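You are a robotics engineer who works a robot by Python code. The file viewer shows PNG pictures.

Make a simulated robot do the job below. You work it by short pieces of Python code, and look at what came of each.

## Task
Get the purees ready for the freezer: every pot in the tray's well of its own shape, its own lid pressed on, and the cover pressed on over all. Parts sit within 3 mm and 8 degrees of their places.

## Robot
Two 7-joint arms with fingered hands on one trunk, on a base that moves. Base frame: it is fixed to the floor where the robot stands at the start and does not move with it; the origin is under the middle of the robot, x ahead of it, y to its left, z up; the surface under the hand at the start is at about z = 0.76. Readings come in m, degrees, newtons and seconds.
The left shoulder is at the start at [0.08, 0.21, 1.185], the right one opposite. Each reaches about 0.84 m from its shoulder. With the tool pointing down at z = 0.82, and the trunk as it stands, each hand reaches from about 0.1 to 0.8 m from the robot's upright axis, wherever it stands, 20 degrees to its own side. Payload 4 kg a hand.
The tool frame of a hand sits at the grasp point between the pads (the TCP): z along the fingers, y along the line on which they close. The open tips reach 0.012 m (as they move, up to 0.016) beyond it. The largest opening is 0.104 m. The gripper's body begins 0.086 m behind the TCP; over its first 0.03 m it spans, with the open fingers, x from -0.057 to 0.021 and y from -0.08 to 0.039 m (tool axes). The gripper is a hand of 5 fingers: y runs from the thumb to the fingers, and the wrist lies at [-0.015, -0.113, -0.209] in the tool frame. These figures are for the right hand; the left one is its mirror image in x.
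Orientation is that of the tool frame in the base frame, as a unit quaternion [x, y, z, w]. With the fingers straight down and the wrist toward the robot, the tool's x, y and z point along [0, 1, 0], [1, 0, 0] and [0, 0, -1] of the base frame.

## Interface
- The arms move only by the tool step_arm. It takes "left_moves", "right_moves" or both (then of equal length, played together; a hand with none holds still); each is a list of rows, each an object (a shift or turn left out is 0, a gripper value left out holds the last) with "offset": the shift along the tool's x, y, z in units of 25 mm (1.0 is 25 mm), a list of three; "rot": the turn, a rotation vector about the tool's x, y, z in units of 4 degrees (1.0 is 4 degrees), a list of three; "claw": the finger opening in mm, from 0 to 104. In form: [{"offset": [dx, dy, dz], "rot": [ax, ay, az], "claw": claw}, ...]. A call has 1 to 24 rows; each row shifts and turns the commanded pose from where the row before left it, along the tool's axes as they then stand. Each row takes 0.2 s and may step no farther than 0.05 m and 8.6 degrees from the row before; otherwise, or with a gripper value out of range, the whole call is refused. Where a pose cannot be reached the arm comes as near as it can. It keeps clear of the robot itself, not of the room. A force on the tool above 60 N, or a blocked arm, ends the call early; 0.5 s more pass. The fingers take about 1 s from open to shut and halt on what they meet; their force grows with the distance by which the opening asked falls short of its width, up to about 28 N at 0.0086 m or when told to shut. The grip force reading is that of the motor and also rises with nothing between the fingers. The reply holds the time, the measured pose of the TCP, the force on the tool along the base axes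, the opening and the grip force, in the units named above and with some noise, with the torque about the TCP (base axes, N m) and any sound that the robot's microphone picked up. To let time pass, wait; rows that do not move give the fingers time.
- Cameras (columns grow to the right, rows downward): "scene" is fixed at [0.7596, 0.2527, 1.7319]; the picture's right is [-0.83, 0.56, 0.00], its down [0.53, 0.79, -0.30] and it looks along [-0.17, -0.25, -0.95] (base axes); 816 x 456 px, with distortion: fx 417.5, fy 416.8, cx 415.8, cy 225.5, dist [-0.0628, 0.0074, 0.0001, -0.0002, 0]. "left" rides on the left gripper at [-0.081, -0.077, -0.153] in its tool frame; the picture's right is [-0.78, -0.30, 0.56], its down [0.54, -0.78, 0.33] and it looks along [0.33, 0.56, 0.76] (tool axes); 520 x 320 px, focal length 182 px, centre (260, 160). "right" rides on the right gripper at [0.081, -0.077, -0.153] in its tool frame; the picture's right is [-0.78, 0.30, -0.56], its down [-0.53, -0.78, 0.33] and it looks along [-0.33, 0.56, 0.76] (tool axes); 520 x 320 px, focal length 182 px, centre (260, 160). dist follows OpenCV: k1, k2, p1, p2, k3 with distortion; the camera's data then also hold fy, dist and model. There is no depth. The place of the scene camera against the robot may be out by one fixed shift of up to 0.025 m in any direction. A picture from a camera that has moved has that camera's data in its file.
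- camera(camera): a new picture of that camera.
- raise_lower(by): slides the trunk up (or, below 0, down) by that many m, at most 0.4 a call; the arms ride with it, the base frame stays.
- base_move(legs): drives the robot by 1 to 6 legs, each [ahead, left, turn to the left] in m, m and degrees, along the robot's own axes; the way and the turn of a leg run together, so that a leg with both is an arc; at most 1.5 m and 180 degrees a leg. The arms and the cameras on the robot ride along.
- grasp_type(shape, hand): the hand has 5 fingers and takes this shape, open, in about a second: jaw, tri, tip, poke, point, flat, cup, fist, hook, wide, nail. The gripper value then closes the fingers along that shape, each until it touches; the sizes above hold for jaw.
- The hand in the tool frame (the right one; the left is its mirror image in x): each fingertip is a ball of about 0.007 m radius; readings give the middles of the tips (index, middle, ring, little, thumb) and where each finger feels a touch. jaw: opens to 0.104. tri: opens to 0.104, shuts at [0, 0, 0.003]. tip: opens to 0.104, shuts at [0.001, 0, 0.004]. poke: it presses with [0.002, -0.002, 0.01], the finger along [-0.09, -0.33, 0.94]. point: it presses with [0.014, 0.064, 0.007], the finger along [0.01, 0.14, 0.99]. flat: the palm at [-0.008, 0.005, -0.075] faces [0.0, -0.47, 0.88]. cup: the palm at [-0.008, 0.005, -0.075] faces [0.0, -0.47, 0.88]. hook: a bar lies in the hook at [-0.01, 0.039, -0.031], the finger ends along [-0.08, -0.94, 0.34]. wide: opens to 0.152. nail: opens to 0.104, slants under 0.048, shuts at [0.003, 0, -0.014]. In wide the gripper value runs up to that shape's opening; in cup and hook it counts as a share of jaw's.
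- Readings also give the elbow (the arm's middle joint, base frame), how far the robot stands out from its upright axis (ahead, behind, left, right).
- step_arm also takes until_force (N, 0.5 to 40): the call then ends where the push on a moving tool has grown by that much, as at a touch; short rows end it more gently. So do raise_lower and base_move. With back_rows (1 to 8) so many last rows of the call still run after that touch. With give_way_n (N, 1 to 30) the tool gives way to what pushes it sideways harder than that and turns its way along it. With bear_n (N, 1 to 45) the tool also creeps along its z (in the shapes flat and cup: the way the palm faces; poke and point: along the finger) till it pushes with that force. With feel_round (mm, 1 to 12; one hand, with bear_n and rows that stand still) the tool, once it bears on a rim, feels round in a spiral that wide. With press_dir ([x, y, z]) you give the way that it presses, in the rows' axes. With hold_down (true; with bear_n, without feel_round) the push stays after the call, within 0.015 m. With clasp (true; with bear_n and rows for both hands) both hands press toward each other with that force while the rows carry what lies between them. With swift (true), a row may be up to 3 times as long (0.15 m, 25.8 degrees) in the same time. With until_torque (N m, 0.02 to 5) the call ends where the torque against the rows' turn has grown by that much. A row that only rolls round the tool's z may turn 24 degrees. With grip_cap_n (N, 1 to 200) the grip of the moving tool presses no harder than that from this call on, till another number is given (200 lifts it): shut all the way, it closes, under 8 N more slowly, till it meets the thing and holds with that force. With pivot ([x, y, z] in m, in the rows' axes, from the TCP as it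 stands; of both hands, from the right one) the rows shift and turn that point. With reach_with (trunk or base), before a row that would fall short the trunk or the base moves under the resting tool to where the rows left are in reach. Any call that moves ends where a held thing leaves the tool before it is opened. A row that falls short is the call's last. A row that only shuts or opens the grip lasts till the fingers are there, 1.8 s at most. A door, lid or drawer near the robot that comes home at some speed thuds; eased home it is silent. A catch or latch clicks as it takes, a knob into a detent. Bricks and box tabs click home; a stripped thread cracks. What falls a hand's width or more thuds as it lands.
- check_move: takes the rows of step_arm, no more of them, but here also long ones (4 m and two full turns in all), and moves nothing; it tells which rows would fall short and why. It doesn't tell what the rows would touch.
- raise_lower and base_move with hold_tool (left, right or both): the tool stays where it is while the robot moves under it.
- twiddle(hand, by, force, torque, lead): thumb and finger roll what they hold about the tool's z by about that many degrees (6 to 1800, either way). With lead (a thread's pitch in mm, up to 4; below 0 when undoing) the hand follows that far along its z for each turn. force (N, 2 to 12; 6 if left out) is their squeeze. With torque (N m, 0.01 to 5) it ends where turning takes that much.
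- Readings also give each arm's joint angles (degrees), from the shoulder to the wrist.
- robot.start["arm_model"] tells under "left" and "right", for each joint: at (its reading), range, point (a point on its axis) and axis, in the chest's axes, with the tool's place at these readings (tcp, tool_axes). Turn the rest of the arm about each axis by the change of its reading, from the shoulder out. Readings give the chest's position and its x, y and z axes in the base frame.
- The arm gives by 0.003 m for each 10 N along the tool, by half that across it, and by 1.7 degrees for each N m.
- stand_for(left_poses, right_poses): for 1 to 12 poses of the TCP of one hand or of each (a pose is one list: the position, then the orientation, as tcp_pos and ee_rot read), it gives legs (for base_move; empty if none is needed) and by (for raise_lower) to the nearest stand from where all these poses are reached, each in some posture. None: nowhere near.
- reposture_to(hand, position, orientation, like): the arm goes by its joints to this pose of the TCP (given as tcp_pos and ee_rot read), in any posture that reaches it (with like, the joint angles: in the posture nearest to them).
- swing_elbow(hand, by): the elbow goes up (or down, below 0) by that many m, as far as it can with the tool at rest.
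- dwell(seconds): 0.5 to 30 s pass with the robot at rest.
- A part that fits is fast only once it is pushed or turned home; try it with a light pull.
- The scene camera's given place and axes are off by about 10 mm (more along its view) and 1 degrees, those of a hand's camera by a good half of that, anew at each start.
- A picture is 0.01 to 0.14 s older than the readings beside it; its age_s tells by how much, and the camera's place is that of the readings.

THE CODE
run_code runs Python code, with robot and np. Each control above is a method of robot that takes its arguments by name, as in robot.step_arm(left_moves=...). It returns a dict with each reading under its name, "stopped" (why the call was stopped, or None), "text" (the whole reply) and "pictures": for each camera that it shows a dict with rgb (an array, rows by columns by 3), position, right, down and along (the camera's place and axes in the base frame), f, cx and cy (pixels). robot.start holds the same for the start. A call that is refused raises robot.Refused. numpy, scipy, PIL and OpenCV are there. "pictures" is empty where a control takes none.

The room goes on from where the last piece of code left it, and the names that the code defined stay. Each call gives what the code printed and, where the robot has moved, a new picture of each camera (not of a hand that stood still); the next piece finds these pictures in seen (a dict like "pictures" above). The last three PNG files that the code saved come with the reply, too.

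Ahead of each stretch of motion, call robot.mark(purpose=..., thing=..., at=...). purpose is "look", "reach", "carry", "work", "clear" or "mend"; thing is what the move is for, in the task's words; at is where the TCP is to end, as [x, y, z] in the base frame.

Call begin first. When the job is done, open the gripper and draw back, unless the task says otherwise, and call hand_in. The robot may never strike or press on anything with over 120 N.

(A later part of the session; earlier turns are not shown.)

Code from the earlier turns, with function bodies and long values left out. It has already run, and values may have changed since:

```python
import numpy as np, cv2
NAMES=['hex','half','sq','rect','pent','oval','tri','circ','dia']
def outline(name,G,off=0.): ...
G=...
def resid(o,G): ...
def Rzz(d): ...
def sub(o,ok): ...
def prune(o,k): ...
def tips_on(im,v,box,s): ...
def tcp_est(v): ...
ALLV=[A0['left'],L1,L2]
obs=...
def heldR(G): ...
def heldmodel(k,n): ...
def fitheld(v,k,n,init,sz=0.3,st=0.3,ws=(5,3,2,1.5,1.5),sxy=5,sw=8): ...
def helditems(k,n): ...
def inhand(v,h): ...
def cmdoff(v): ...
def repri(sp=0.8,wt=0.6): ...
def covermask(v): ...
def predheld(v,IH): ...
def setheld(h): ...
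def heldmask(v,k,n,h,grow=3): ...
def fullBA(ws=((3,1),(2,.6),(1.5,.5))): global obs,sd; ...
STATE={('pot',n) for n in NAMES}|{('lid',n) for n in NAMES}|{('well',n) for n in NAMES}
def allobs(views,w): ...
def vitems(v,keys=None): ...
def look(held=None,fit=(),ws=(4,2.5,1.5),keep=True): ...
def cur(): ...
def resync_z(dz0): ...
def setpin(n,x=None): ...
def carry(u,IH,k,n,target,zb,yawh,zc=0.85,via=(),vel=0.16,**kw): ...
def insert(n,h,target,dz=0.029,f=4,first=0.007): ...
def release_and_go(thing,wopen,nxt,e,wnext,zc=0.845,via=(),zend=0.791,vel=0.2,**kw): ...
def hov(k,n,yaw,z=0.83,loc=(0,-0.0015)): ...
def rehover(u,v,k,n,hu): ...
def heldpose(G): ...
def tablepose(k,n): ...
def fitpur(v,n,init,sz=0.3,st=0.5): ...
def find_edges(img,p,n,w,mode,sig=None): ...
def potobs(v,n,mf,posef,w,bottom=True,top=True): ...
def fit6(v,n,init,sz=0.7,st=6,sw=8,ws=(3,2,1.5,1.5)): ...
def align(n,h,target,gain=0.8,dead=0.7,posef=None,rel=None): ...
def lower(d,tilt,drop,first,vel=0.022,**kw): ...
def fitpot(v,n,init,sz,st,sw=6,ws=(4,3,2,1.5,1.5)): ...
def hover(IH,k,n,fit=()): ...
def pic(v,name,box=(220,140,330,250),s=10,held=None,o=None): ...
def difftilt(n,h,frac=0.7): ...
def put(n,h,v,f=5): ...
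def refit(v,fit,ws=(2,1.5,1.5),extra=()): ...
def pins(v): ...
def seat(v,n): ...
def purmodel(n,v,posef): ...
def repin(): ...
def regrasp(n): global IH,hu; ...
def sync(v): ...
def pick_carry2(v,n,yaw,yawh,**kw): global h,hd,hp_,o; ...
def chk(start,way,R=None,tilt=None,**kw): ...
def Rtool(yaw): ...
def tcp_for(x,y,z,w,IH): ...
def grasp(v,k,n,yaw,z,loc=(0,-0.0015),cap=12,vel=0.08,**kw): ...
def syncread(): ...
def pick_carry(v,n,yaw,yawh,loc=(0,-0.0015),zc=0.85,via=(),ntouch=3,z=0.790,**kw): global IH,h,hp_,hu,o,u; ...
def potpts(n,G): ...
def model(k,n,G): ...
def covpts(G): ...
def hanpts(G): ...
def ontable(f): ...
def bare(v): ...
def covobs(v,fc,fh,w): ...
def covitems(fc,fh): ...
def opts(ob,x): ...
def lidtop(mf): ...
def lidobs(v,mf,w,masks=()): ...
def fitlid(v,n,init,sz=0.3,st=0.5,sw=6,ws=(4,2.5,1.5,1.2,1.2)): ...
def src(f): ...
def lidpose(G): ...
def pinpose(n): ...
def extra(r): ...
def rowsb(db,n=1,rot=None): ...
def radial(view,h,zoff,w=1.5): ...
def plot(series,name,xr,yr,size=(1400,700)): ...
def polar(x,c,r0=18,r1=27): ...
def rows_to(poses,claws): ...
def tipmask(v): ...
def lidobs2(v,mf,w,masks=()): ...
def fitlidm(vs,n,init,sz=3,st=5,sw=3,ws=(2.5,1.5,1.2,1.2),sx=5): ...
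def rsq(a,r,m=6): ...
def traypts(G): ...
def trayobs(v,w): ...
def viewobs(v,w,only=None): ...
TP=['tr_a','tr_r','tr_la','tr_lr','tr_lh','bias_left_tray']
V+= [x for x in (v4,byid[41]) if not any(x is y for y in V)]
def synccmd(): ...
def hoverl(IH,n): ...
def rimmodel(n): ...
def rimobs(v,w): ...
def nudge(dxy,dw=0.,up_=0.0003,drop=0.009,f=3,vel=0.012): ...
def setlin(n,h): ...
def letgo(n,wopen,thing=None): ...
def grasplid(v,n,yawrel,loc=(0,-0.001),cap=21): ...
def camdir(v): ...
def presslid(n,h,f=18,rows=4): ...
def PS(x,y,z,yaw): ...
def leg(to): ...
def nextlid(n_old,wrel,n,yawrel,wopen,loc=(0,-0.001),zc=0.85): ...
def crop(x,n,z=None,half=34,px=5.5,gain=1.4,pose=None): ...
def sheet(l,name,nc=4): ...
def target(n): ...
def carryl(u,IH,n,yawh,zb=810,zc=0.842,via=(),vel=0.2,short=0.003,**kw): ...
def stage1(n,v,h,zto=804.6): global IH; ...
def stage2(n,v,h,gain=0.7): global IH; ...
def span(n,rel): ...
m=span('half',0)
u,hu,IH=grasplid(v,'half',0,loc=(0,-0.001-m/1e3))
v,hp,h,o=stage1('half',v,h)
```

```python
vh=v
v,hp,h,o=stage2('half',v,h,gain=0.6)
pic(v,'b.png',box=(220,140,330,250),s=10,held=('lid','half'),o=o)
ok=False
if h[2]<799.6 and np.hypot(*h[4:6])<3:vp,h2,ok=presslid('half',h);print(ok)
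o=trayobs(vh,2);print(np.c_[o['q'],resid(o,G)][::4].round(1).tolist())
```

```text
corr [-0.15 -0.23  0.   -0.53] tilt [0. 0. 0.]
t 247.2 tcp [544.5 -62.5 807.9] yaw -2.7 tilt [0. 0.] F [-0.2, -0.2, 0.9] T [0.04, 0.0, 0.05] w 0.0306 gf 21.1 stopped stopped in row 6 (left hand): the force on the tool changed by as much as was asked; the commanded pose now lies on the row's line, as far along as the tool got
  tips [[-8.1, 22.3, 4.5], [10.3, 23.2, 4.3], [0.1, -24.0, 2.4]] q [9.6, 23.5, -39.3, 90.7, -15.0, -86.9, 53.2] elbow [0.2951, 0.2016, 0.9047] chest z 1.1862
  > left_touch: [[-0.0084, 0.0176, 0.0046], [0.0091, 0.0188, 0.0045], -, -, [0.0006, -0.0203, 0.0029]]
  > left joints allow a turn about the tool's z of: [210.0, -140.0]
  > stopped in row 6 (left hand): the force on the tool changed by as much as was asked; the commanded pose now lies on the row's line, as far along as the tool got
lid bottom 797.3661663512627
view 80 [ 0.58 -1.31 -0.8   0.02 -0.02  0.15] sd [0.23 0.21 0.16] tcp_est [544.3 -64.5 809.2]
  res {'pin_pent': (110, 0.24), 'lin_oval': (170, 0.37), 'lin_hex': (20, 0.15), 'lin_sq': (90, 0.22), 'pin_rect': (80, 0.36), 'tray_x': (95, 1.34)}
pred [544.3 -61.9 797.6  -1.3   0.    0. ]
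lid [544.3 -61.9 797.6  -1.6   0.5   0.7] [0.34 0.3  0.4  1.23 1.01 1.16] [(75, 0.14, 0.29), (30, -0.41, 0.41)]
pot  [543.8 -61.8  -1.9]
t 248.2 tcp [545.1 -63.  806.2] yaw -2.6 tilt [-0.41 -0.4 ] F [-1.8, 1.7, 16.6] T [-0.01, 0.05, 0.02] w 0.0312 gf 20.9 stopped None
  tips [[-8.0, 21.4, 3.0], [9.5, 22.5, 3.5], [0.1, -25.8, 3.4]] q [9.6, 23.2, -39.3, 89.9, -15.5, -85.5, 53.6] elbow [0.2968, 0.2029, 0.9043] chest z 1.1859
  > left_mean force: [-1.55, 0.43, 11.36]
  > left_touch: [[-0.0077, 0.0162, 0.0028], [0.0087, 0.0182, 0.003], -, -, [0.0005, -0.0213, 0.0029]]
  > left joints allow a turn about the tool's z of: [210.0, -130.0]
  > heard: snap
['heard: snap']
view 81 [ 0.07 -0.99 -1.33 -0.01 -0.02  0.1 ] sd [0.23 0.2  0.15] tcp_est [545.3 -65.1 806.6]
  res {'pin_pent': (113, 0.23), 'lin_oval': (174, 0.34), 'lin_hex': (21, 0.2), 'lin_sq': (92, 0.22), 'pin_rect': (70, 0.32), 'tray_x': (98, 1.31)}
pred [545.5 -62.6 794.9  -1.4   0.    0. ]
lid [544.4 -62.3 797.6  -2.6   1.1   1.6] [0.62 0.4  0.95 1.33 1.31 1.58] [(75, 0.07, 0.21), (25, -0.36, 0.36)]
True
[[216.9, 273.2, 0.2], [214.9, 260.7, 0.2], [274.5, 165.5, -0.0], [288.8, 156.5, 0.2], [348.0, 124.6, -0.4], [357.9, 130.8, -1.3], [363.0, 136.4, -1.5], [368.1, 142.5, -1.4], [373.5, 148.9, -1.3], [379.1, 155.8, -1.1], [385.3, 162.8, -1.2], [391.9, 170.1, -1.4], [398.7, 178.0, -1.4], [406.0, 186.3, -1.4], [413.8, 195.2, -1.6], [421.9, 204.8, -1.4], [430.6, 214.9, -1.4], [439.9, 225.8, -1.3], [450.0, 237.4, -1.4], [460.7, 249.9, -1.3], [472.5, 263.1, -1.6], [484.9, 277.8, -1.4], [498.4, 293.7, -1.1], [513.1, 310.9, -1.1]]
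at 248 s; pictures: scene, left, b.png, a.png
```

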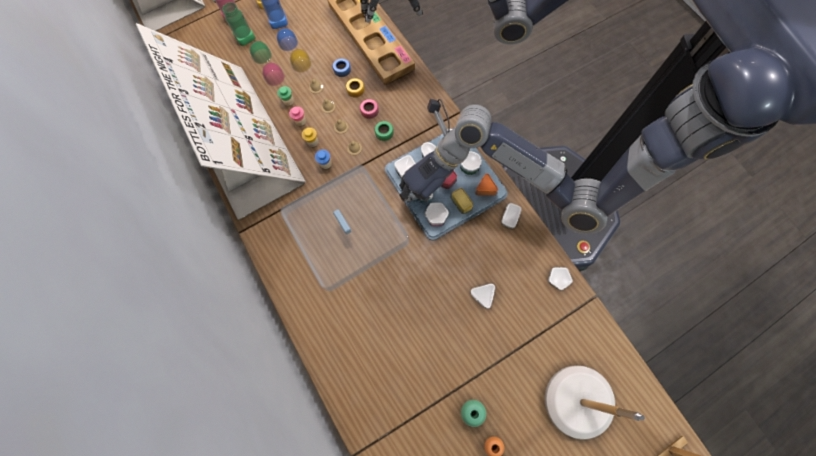

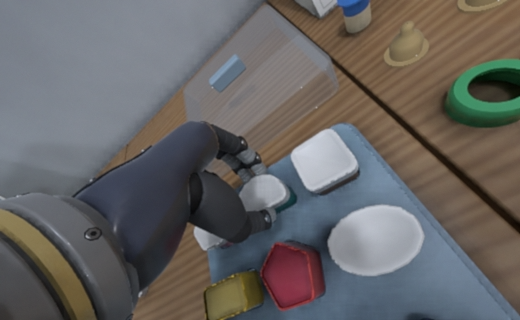

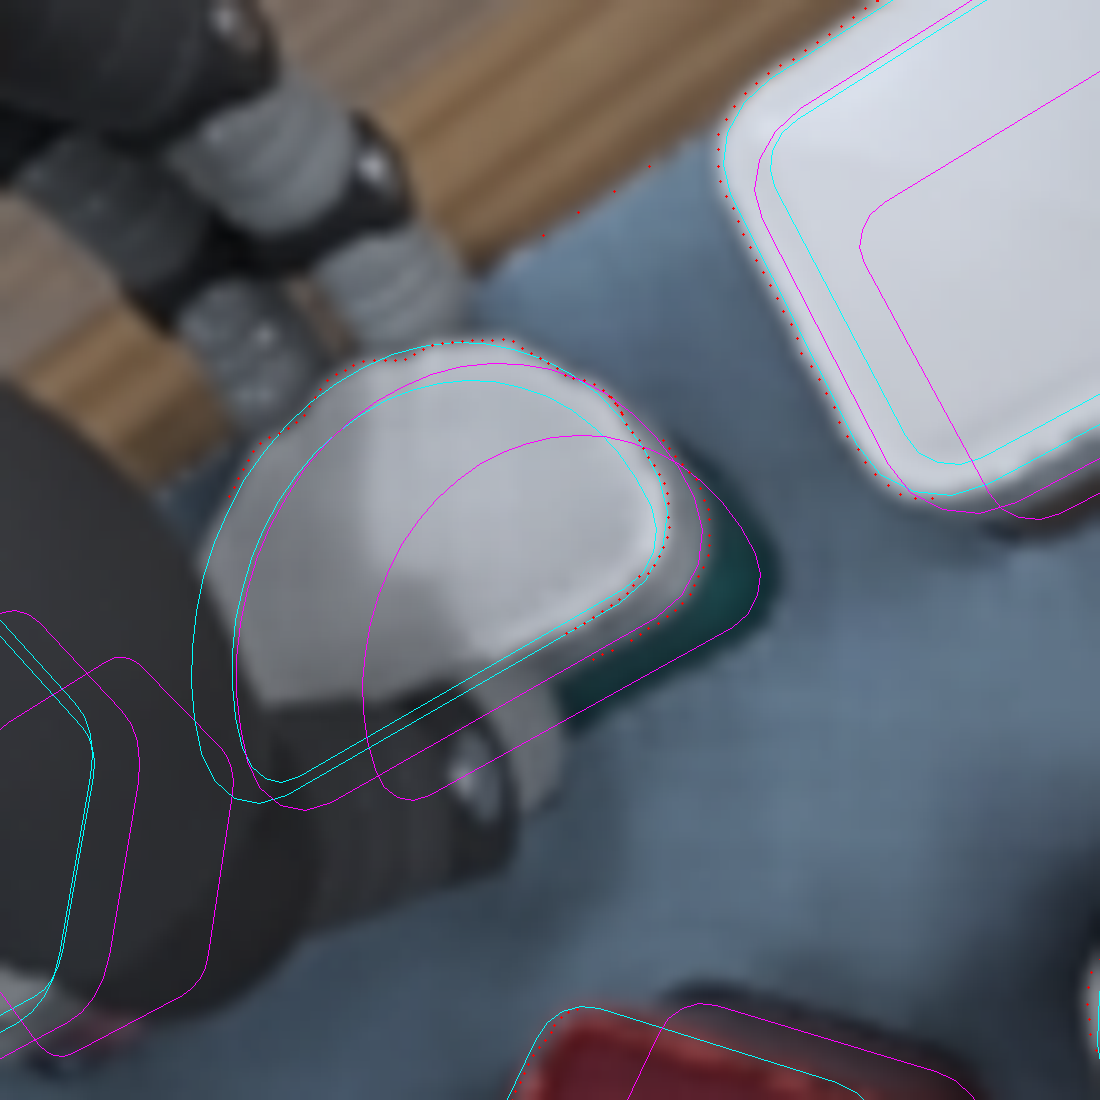

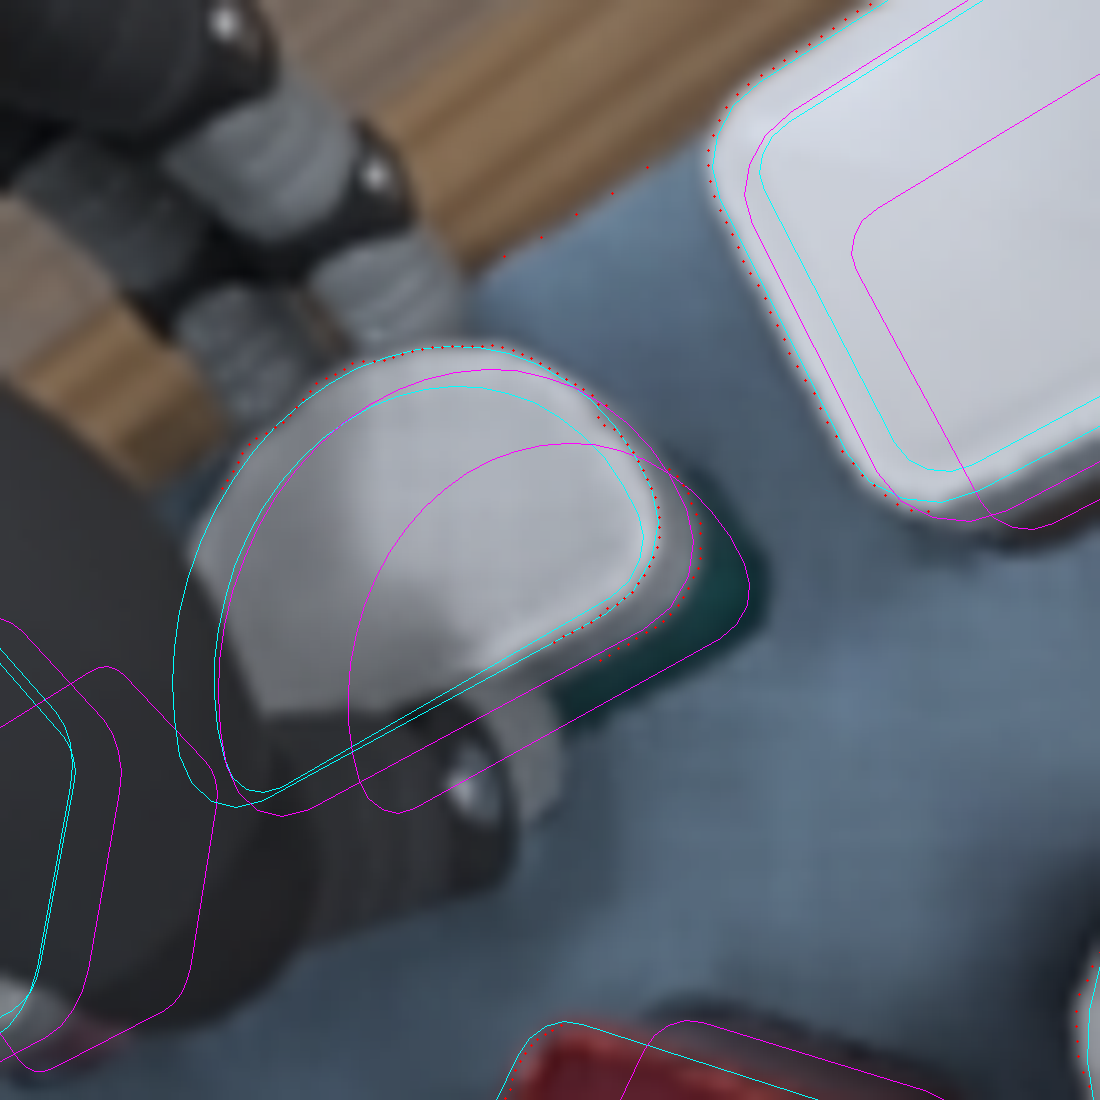

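```python
setlin('half',[544.2,-62.0,0,-2.0])
print([x.get('id') for x in V])
drop={39,51,52,59,60,66,67,73,74,79,80,53,68}
V[:]=[x for x in V if x.get('id') not in drop]
G0=dict(G);fullBA(ws=((2.5,.8),(1.5,.5)))
print({k:round(float(G[k]),2) for k in TP+['tr_u','tr_v','zt','zf','hp','ht','hl','dl','dw','pitch','tx','ty','tyaw','zl']})
for n in NAMES:print(n,np.round(pinpose(n),1),'was',np.round([G0[f'pin_{n}_{c}'] for c in 'xyw'],1),np.round([G[f'lin_{n}_{c}'] for c in 'xyw'],1) if ('lin',n) in STATE else '')
print([(o['v'].get('id'),round(float(np.median(resid(o,G))),1)) for o in obs if o['key'][0]=='tray'])
v=nextlid('half',43,'rect',0,47)
u,hu,IH=grasplid(v,'rect',0,loc=(0,-0.001))
```

```text
[None, 0, None, 1, 2, 3, 4, 6, 8, 9, 11, 14, 15, 16, 18, 19, 21, 22, 24, 25, 27, 28, 31, 32, 33, 35, 36, 38, 45, 41, 48, 50, 51, 52, 53, 55, 56, 58, 59, 60, 62, 63, 65, 66, 67, 68, 70, 72, 73, 74, 76, 78, 79, 80]
{'tr_a': 112.83, 'tr_r': 13.08, 'tr_la': 116.45, 'tr_lr': 16.24, 'tr_lh': 9.47, 'bias_left_tray': 0.12, 'tr_u': -0.04, 'tr_v': 0.14, 'zt': 761.2, 'zf': 5.4, 'hp': 35.77, 'ht': 14.6, 'hl': 8.0, 'dl': 2.87, 'dw': 0.76, 'pitch': 71.88, 'tx': 470.41, 'ty': -59.35, 'tyaw': -2.24, 'zl': 36.65}
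hex [544.9   9.6  -2.3] was [545.2   9.6  -2.4] [545.6   9.8  -2.4]
half [543.8 -61.9  -1.7] was [544.2 -62.   -2. ] [544.2 -62.   -2. ]
sq [ 539.1 -134.3   -2.7] was [ 538.7 -134.4   -2.8] [ 539.  -133.8   -2.6]
rect [472.9  12.8  -1.5] was [472.8  12.8  -1.5] 
pent [469.7 -58.8  -1.7] was [469.7 -58.8  -1.6] 
oval [ 467.1 -131.2    0.3] was [ 467.2 -131.8   -0.8] [ 467.4 -131.    -1. ]
tri [401.7  15.2  -4.4] was [401.7  15.3  -3.6] 
circ [398.2 -55.7  -2.2] was [398.2 -55.6  -2.2] [398.4 -56.4  -0. ]
dia [ 396.6 -128.5   -3.1] was [ 396.6 -128.4   -3.1] [ 396.1 -128.4   -2.9]
[(0, -0.0), (1, -0.1), (2, -0.0), (4, -0.0), (6, 0.3), (8, 0.1), (11, 0.1), (14, 0.1), (15, -0.0), (16, -0.2), (18, -0.1), (21, -0.0), (24, 0.2), (27, 0.2), (31, -0.0), (32, -0.1), (38, 0.1), (45, 0.0), (41, -0.0), (50, -0.1), (55, -0.3), (58, 0.3), (62, -0.1), (65, -0.0), (72, -0.0), (76, -0.8), (78, -0.2)]
cmd [544.  -62.8 797.1] was [543.8 -63.2 809.1]
t 249.1 tcp [544.8 -64.2 806.7] yaw -2.6 tilt [ 0.16 -0.  ] F [-0.1, -0.2, 1.0] T [0.01, 0.0, -0.03] w 0.0402 gf 0.0 stopped None
  tips [[-8.4, 26.5, 3.7], [11.3, 26.8, 4.5], [1.1, -30.3, 3.0]] q [9.4, 23.4, -39.1, 90.2, -15.1, -86.5, 53.3] elbow [0.2927, 0.2012, 0.9028] chest z 1.1863
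  > left joints allow a turn about the tool's z of: [210.0, -140.0]
[]
to [  0.38683018   0.10602703   0.793      -56.12737679]
t 251.9 tcp [386.7 103.3 791. ] yaw -55.8 tilt [-0.4  -0.24] F [1.0, -0.1, 0.5] T [0.01, 0.0, 0.0] w 0.0461 gf 0.0 stopped None
  tips [[-8.4, 29.8, 3.5], [8.8, 30.8, 3.5], [0.3, -31.4, 3.5]] q [27.7, -25.7, -3.9, 126.3, 28.1, -77.6, -53.0] elbow [0.0441, 0.2264, 0.9251] chest z 1.1868
  > left joints allow a turn about the tool's z of: [50.0, 0.0]
  reading-cmd [-0.1 -2.7 -2. ] rows 10
view 82 [ 0.67 -0.72 -0.13  0.01  0.02  0.01] sd [0.37 0.39 0.5 ] tcp_est [386.7 103.4 791.2]
  res {'lin_half': (5, 0.19), 'pin_pent': (41, 0.58), 'lin_oval': (32, 0.13), 'lid_rect': (31, 0.09), 'lin_dia': (36, 0.08), 'pin_tri': (24, 0.29), 'lin_sq': (18, 0.09), 'lin_circ': (44, 0.18), 'pin_rect': (20, 0.18), 'tray_x': (50, 0.46)}
  fit {'lid_rect_x': (387.4, 0.1, 0.7), 'lid_rect_y': (106.8, -0.0, 0.5), 'lid_rect_w': (-55.8, 0.4, 1.1)}
lid [386.8 106.5 761.2 -56.1   0.   -0. ] [0.3  0.21 0.48 0.6  0.3  0.29] n 87 res 0.13 mean -0.04
corr [ 0.7  2.2  0.  -0.3]
t 253.9 tcp [387.1 106.  771.5] yaw -55.9 tilt [-0.19 -0.18] F [-0.1, 0.5, 0.5] T [0.02, 0.05, 0.0] w 0.0467 gf 0.0 stopped stopped in row 7 (left hand): the force on the tool changed by as much as was asked; the commanded pose now lies on the row's line, as far along as the tool got
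  tips [[-8.4, 29.8, 3.5], [8.8, 30.8, 3.5], [0.3, -31.4, 3.5]] q [25.6, -26.7, -2.0, 123.2, 29.0, -73.8, -54.6] elbow [0.0371, 0.2302, 0.9263] chest z 1.1857
  > left_touch: [-, -, -, -, [-0.0031, -0.0358, 0.0124]]
  > left joints allow a turn about the tool's z of: [60.0, 0.0]
  > stopped in row 7 (left hand): the force on the tool changed by as much as was asked; the commanded pose now lies on the row's line, as far along as the tool got
contact z 0.7715 tip z 0.0035
t 255.6 tcp [386.7 106.1 771.5] yaw -55.9 tilt [-0.04 -0.25] F [-0.2, 0.0, 2.0] T [-0.03, -0.02, -0.03] w 0.0284 gf 20.7 stopped None
  tips [[-7.6, 20.9, 4.1], [9.6, 21.3, 3.8], [0.1, -23.3, 2.9]] q [25.6, -26.7, -2.0, 123.2, 28.9, -73.9, -54.5] elbow [0.0371, 0.2302, 0.9263] chest z 1.1857
  > left_mean force: [-0.3, 0.17, 1.43]
  > left_touch: [[-0.008, 0.0171, 0.0037], [0.0094, 0.0161, 0.0038], -, -, [-0.0007, -0.0193, 0.003]]
  > left joints allow a turn about the tool's z of: [60.0, 0.0]
view 83 [ 0.9  -0.16  1.74 -0.02  0.06  0.01] sd [0.35 0.38 0.52] tcp_est [386.5 105.6 771.7]
  res {'pin_pent': (44, 0.64), 'lin_oval': (35, 0.15), 'lin_dia': (15, 0.18), 'pin_tri': (41, 0.19), 'lin_sq': (18, 0.28), 'lin_circ': (47, 0.22), 'pin_rect': (34, 0.34), 'tray_x': (45, 0.56)}
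lid [386.2 107.4 761.1 -54.1  -0.    0.3] [0.29 0.22 0.39 0.72 0.48 0.45] n 80 res 0.18 mean 0.11
inhand [ 0.8 -1.7 10.6] 1.8
at 256 s; pictures: scene, left, b.png, a.png
```

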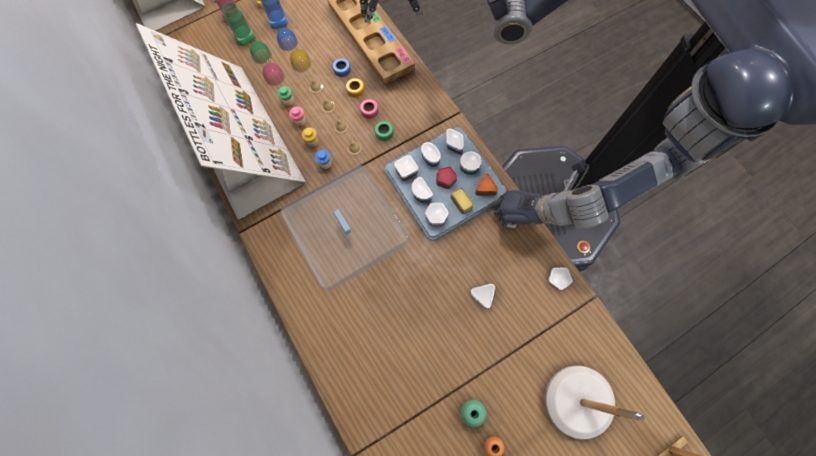

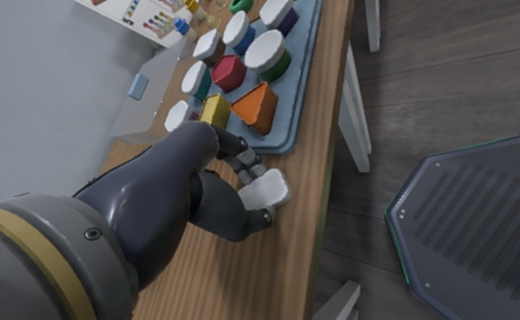

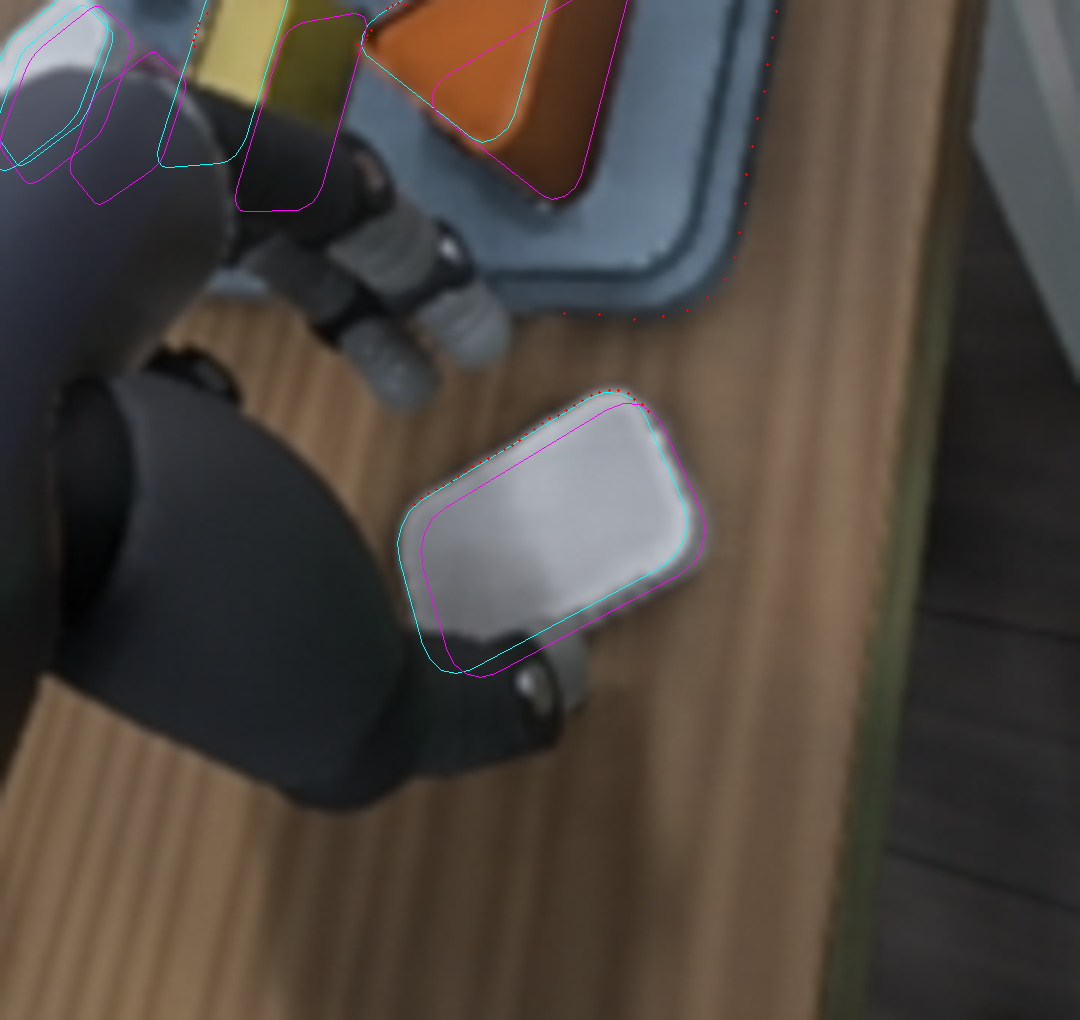

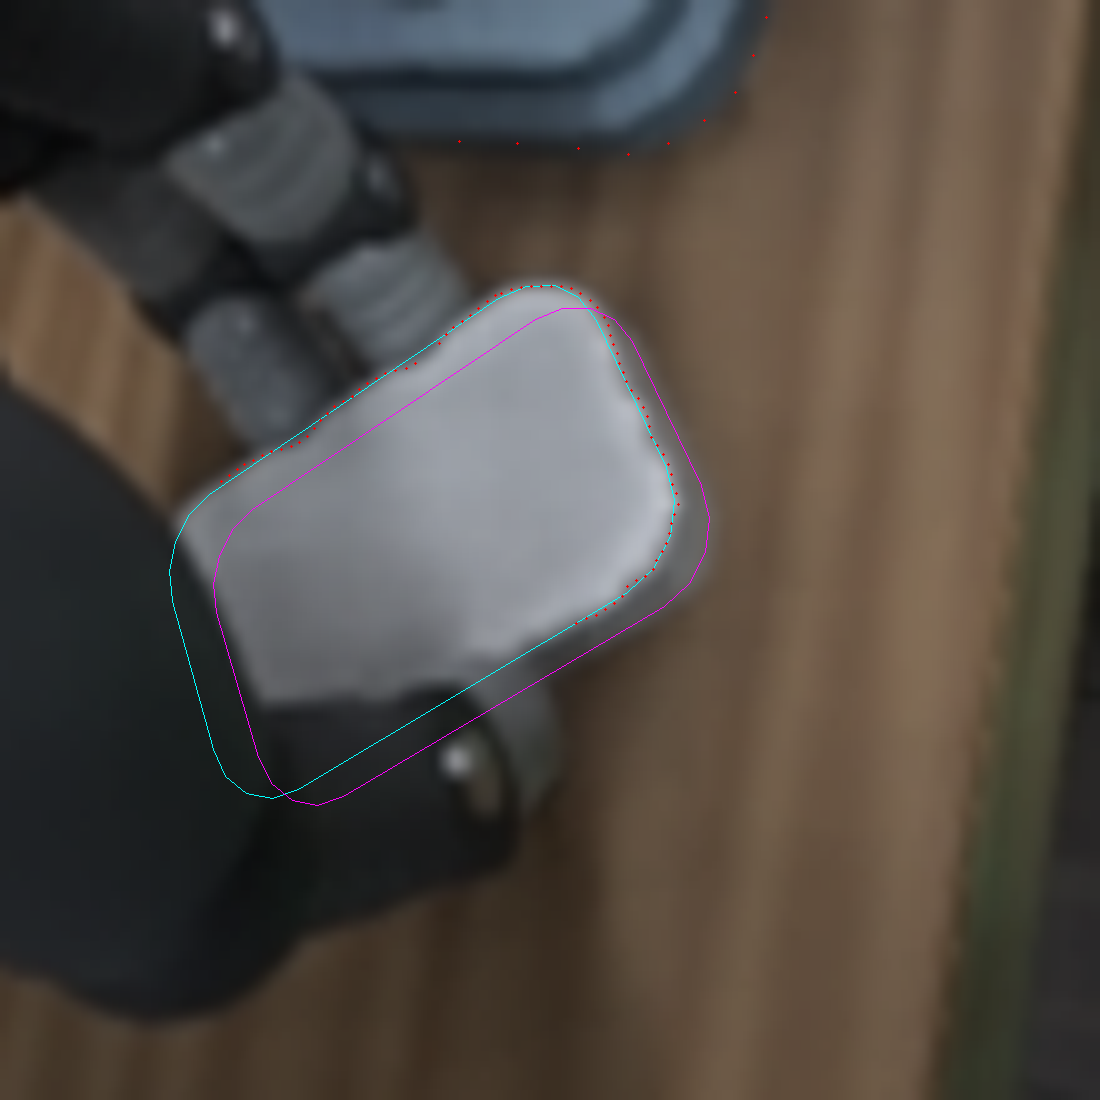

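```python
v,hp,h,o=carryl(u,IH,'rect',-3,via=[(0.39,0.102,0.832,-52),(0.445,0.043,0.845,-18)],vel=0.2,short=0.002)
pic(v,'b.png',box=(190,100,390,280),s=6,held=('lid','rect'),o=o)
assert np.linalg.norm(h[:2]-pinpose('rect')[:2])<6 and abs(h[4])<4 and abs(h[5])<4
v,hp,h,o=stage1('rect',v,h)
pic(v,'a.png',box=(220,140,330,250),s=10,held=('lid','rect'),o=o)
```

```text
to [ 0.4745  0.0119  0.8206 -3.2792]
t 258.3 tcp [472.5  13.  821.1] yaw -3.4 tilt [-0.24  0.25] F [-0.2, 0.9, -0.2] T [0.02, 0.03, 0.0] w 0.0278 gf 21.0 stopped None
  tips [[-7.6, 20.9, 4.1], [7.4, 21.2, 4.2], [0.1, -23.3, 2.9]] q [15.3, 1.7, -36.7, 113.6, -24.9, -87.4, 40.8] elbow [0.1861, 0.2341, 0.8862] chest z 1.1857
  > left_touch: [[-0.0076, 0.0165, 0.0033], [0.0075, 0.0155, 0.004], -, -, [-0.0003, -0.0201, 0.0026]]
  > left joints allow a turn about the tool's z of: [250.0, -40.0]
  reading-cmd [-0.6 -0.4  0.5] rows 11
view 84 [ 0.2  -1.    0.75  0.02  0.01 -0.09] sd [0.2  0.21 0.14] tcp_est [473.2  12.5 820.7]
  res {'lin_half': (54, 0.13), 'pin_pent': (88, 0.21), 'lin_oval': (86, 0.21), 'lin_dia': (79, 0.31), 'lin_hex': (19, 0.23), 'pin_tri': (112, 0.76), 'lin_sq': (60, 0.08), 'lin_circ': (163, 0.29), 'tray_x': (98, 0.37)}
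pred [471.7  13.5 810.   -1.5   0.    0. ]
lid [471.   13.  810.   -2.9  -0.5   1. ] [0.28 0.24 0.39 0.73 0.95 0.85] [(80, 0.07, 0.2), (40, -0.19, 0.19)]
pot  [472.9  12.8  -1.5]
corr [ 1.8  -0.2   0.    1.42] tilt [0. 0. 0.]
t 259.2 tcp [475.5  13.1 814.7] yaw -1.8 tilt [-0.16  0.33] F [0.1, 0.3, 0.5] T [-0.01, -0.03, -0.01] w 0.0278 gf 20.6 stopped None
  tips [[-7.6, 20.9, 4.1], [7.4, 21.2, 4.2], [0.1, -23.3, 2.9]] q [15.1, 1.8, -36.7, 112.3, -25.6, -87.1, 42.7] elbow [0.189, 0.2366, 0.8867] chest z 1.1857
  > left_touch: [[-0.0079, 0.017, 0.0034], [0.0077, 0.0159, 0.0035], -, -, [-0.0005, -0.0198, 0.0031]]
  > left joints allow a turn about the tool's z of: [250.0, -40.0]
view 85 [-0.56 -0.61  1.29  0.06  0.03 -0.07] sd [0.19 0.2  0.14] tcp_est [475.3  12.6 814.8]
  res {'lin_half': (57, 0.13), 'pin_pent': (91, 0.1), 'lin_oval': (93, 0.24), 'lin_dia': (74, 0.4), 'lin_hex': (18, 0.24), 'pin_tri': (115, 0.78), 'lin_sq': (64, 0.07), 'lin_circ': (171, 0.29), 'tray_x': (90, 0.38)}
pred [473.1  13.1 804.1  -1.4   0.    0. ]
lid [473.1  13.1 804.1  -1.5  -0.3   0.8] [0.28 0.24 0.39 0.76 0.96 0.87] [(76, 0.08, 0.25), (41, -0.2, 0.2)]
pot  [472.9  12.8  -1.5]
at 259 s; pictures: scene, left, b.png, a.png
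```

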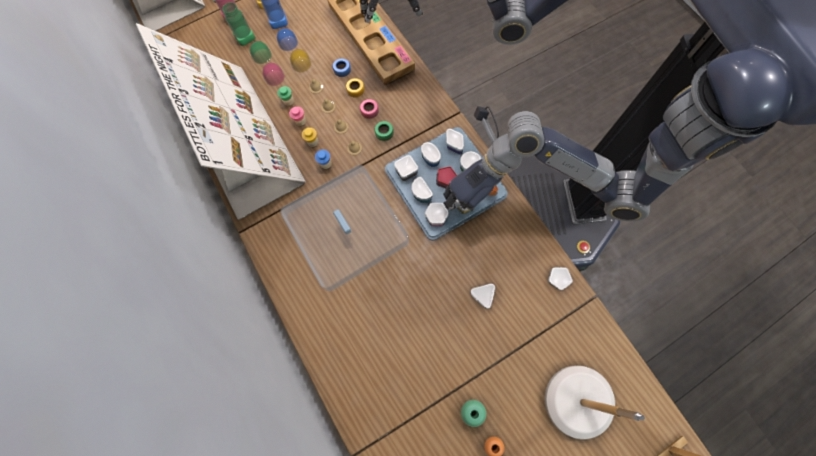

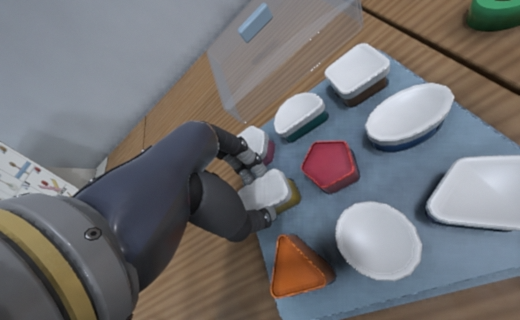

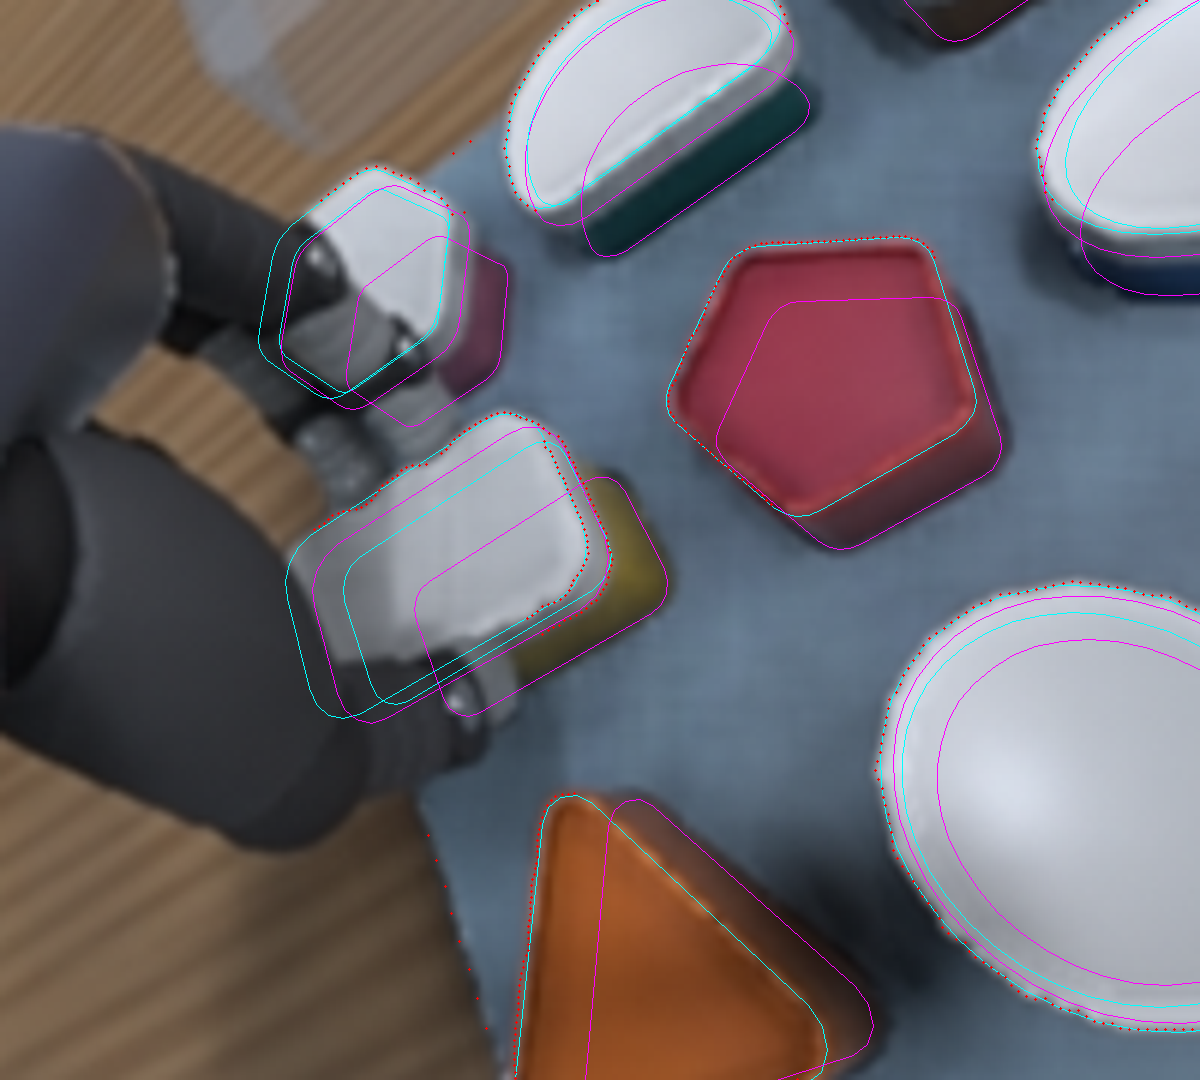

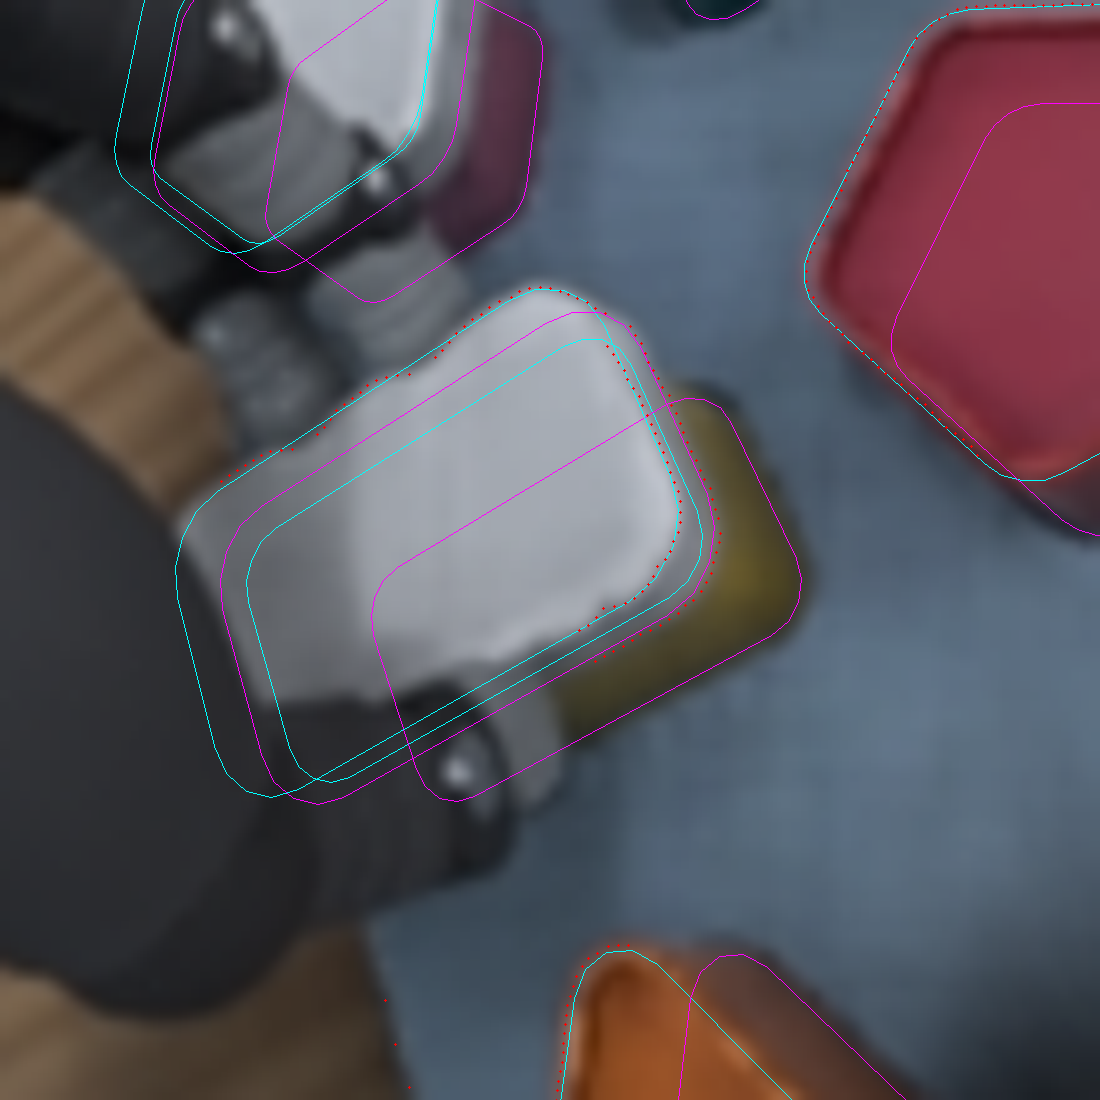

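```python
v,hp,h,o=stage2('rect',v,h,gain=0.6)
ok=False
if h[2]<799.6 and np.hypot(*h[4:6])<3:vp,h2,ok=presslid('rect',h);print(ok)
else:pic(v,'a.png',box=(220,140,330,250),s=10,held=('lid','rect'),o=o)
byid={x['id']:x for x in ALLV if 'id' in x and x['name']=='left'}
sheet([crop(byid[i],'tri',half=36,px=5.2,pose=target('tri')) for i in (84,85,76,77,62,45,82,83)]+[crop(byid[i],'pent',half=36,px=5.2) for i in (84,58,78,76)],'b.png');print(target('tri'),target('pent'))
```

```text
corr [-0.3  -0.31  0.   -0.01] tilt [0. 0. 0.]
t 260.8 tcp [475.8  13.1 807.8] yaw -1.8 tilt [-0.24  0.25] F [0.7, -0.5, -0.7] T [0.0, -0.02, -0.03] w 0.0278 gf 21.0 stopped stopped in row 5 (left hand): the force on the tool changed by as much as was asked; the commanded pose now lies on the row's line, as far along as the tool got
  tips [[-7.6, 20.9, 4.1], [8.8, 21.4, 4.8], [0.1, -23.3, 2.9]] q [15.1, 1.0, -36.5, 111.5, -26.1, -85.6, 42.9] elbow [0.1861, 0.2361, 0.8844] chest z 1.1869
  > left_touch: [[-0.008, 0.0165, 0.004], [0.0095, 0.0159, 0.0039], -, -, [-0.0004, -0.0194, 0.0033]]
  > left joints allow a turn about the tool's z of: [250.0, -40.0]
  > stopped in row 5 (left hand): the force on the tool changed by as much as was asked; the commanded pose now lies on the row's line, as far along as the tool got
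lid bottom 797.2455539347256
view 86 [ 0.81 -0.87  1.46  0.08  0.04 -0.13] sd [0.18 0.19 0.13] tcp_est [475.3  12.4 808.4]
  res {'lin_half': (58, 0.17), 'pin_pent': (93, 0.13), 'lin_oval': (95, 0.22), 'lin_dia': (75, 0.44), 'lin_hex': (20, 0.07), 'pin_tri': (114, 0.71), 'lin_sq': (65, 0.07), 'lin_circ': (179, 0.29), 'tray_x': (85, 0.3)}
pred [473.1  12.8 797.8  -1.5   0.    0. ]
lid [473.2  12.9 797.8  -1.   -0.9   0.9] [0.29 0.26 0.39 0.79 0.99 0.9 ] [(76, 0.13, 0.29), (37, -0.2, 0.2)]
pot  [472.9  12.8  -1.5]
t 261.7 tcp [476.2  10.8 806.1] yaw -1.9 tilt [-0.73 -0.07] F [-2.5, -0.3, 15.9] T [-0.02, 0.01, 0.01] w 0.028 gf 21.0 stopped None
  tips [[-7.8, 19.4, 4.5], [8.8, 19.8, 2.5], [0.9, -25.1, 3.4]] q [15.2, 0.5, -36.2, 110.9, -26.4, -84.1, 43.2] elbow [0.1818, 0.2375, 0.8883] chest z 1.187
  > left_mean force: [-1.76, 0.28, 10.72]
  > left_touch: [[-0.0079, 0.0159, 0.0039], [0.0083, 0.0161, 0.0035], -, -, [0.0003, -0.0194, 0.0036]]
  > left joints allow a turn about the tool's z of: [250.0, -50.0]
  > heard: snap
['heard: snap']
view 87 [ 0.45 -0.2   0.73  0.03  0.02 -0.15] sd [0.17 0.18 0.12] tcp_est [475.7  11.9 805.8]
  res {'lin_half': (57, 0.16), 'pin_pent': (94, 0.16), 'lin_oval': (96, 0.23), 'lin_dia': (73, 0.49), 'lin_hex': (20, 0.15), 'pin_tri': (118, 0.79), 'lin_sq': (65, 0.04), 'lin_circ': (182, 0.27), 'tray_x': (81, 0.34)}
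pred [473.7  12.3 795.2  -1.5   0.    0. ]
lid [473.3  12.5 797.4  -1.6  -1.1   0.7] [0.56 0.37 0.94 0.83 1.21 1.01] [(81, 0.06, 0.18), (33, -0.14, 0.18)]
True
[400.77627302  15.34222685  -4.37018505] [469.65470682 -58.84258427  -1.66251033]
at 262 s; pictures: scene, left, a.png, b.png
```

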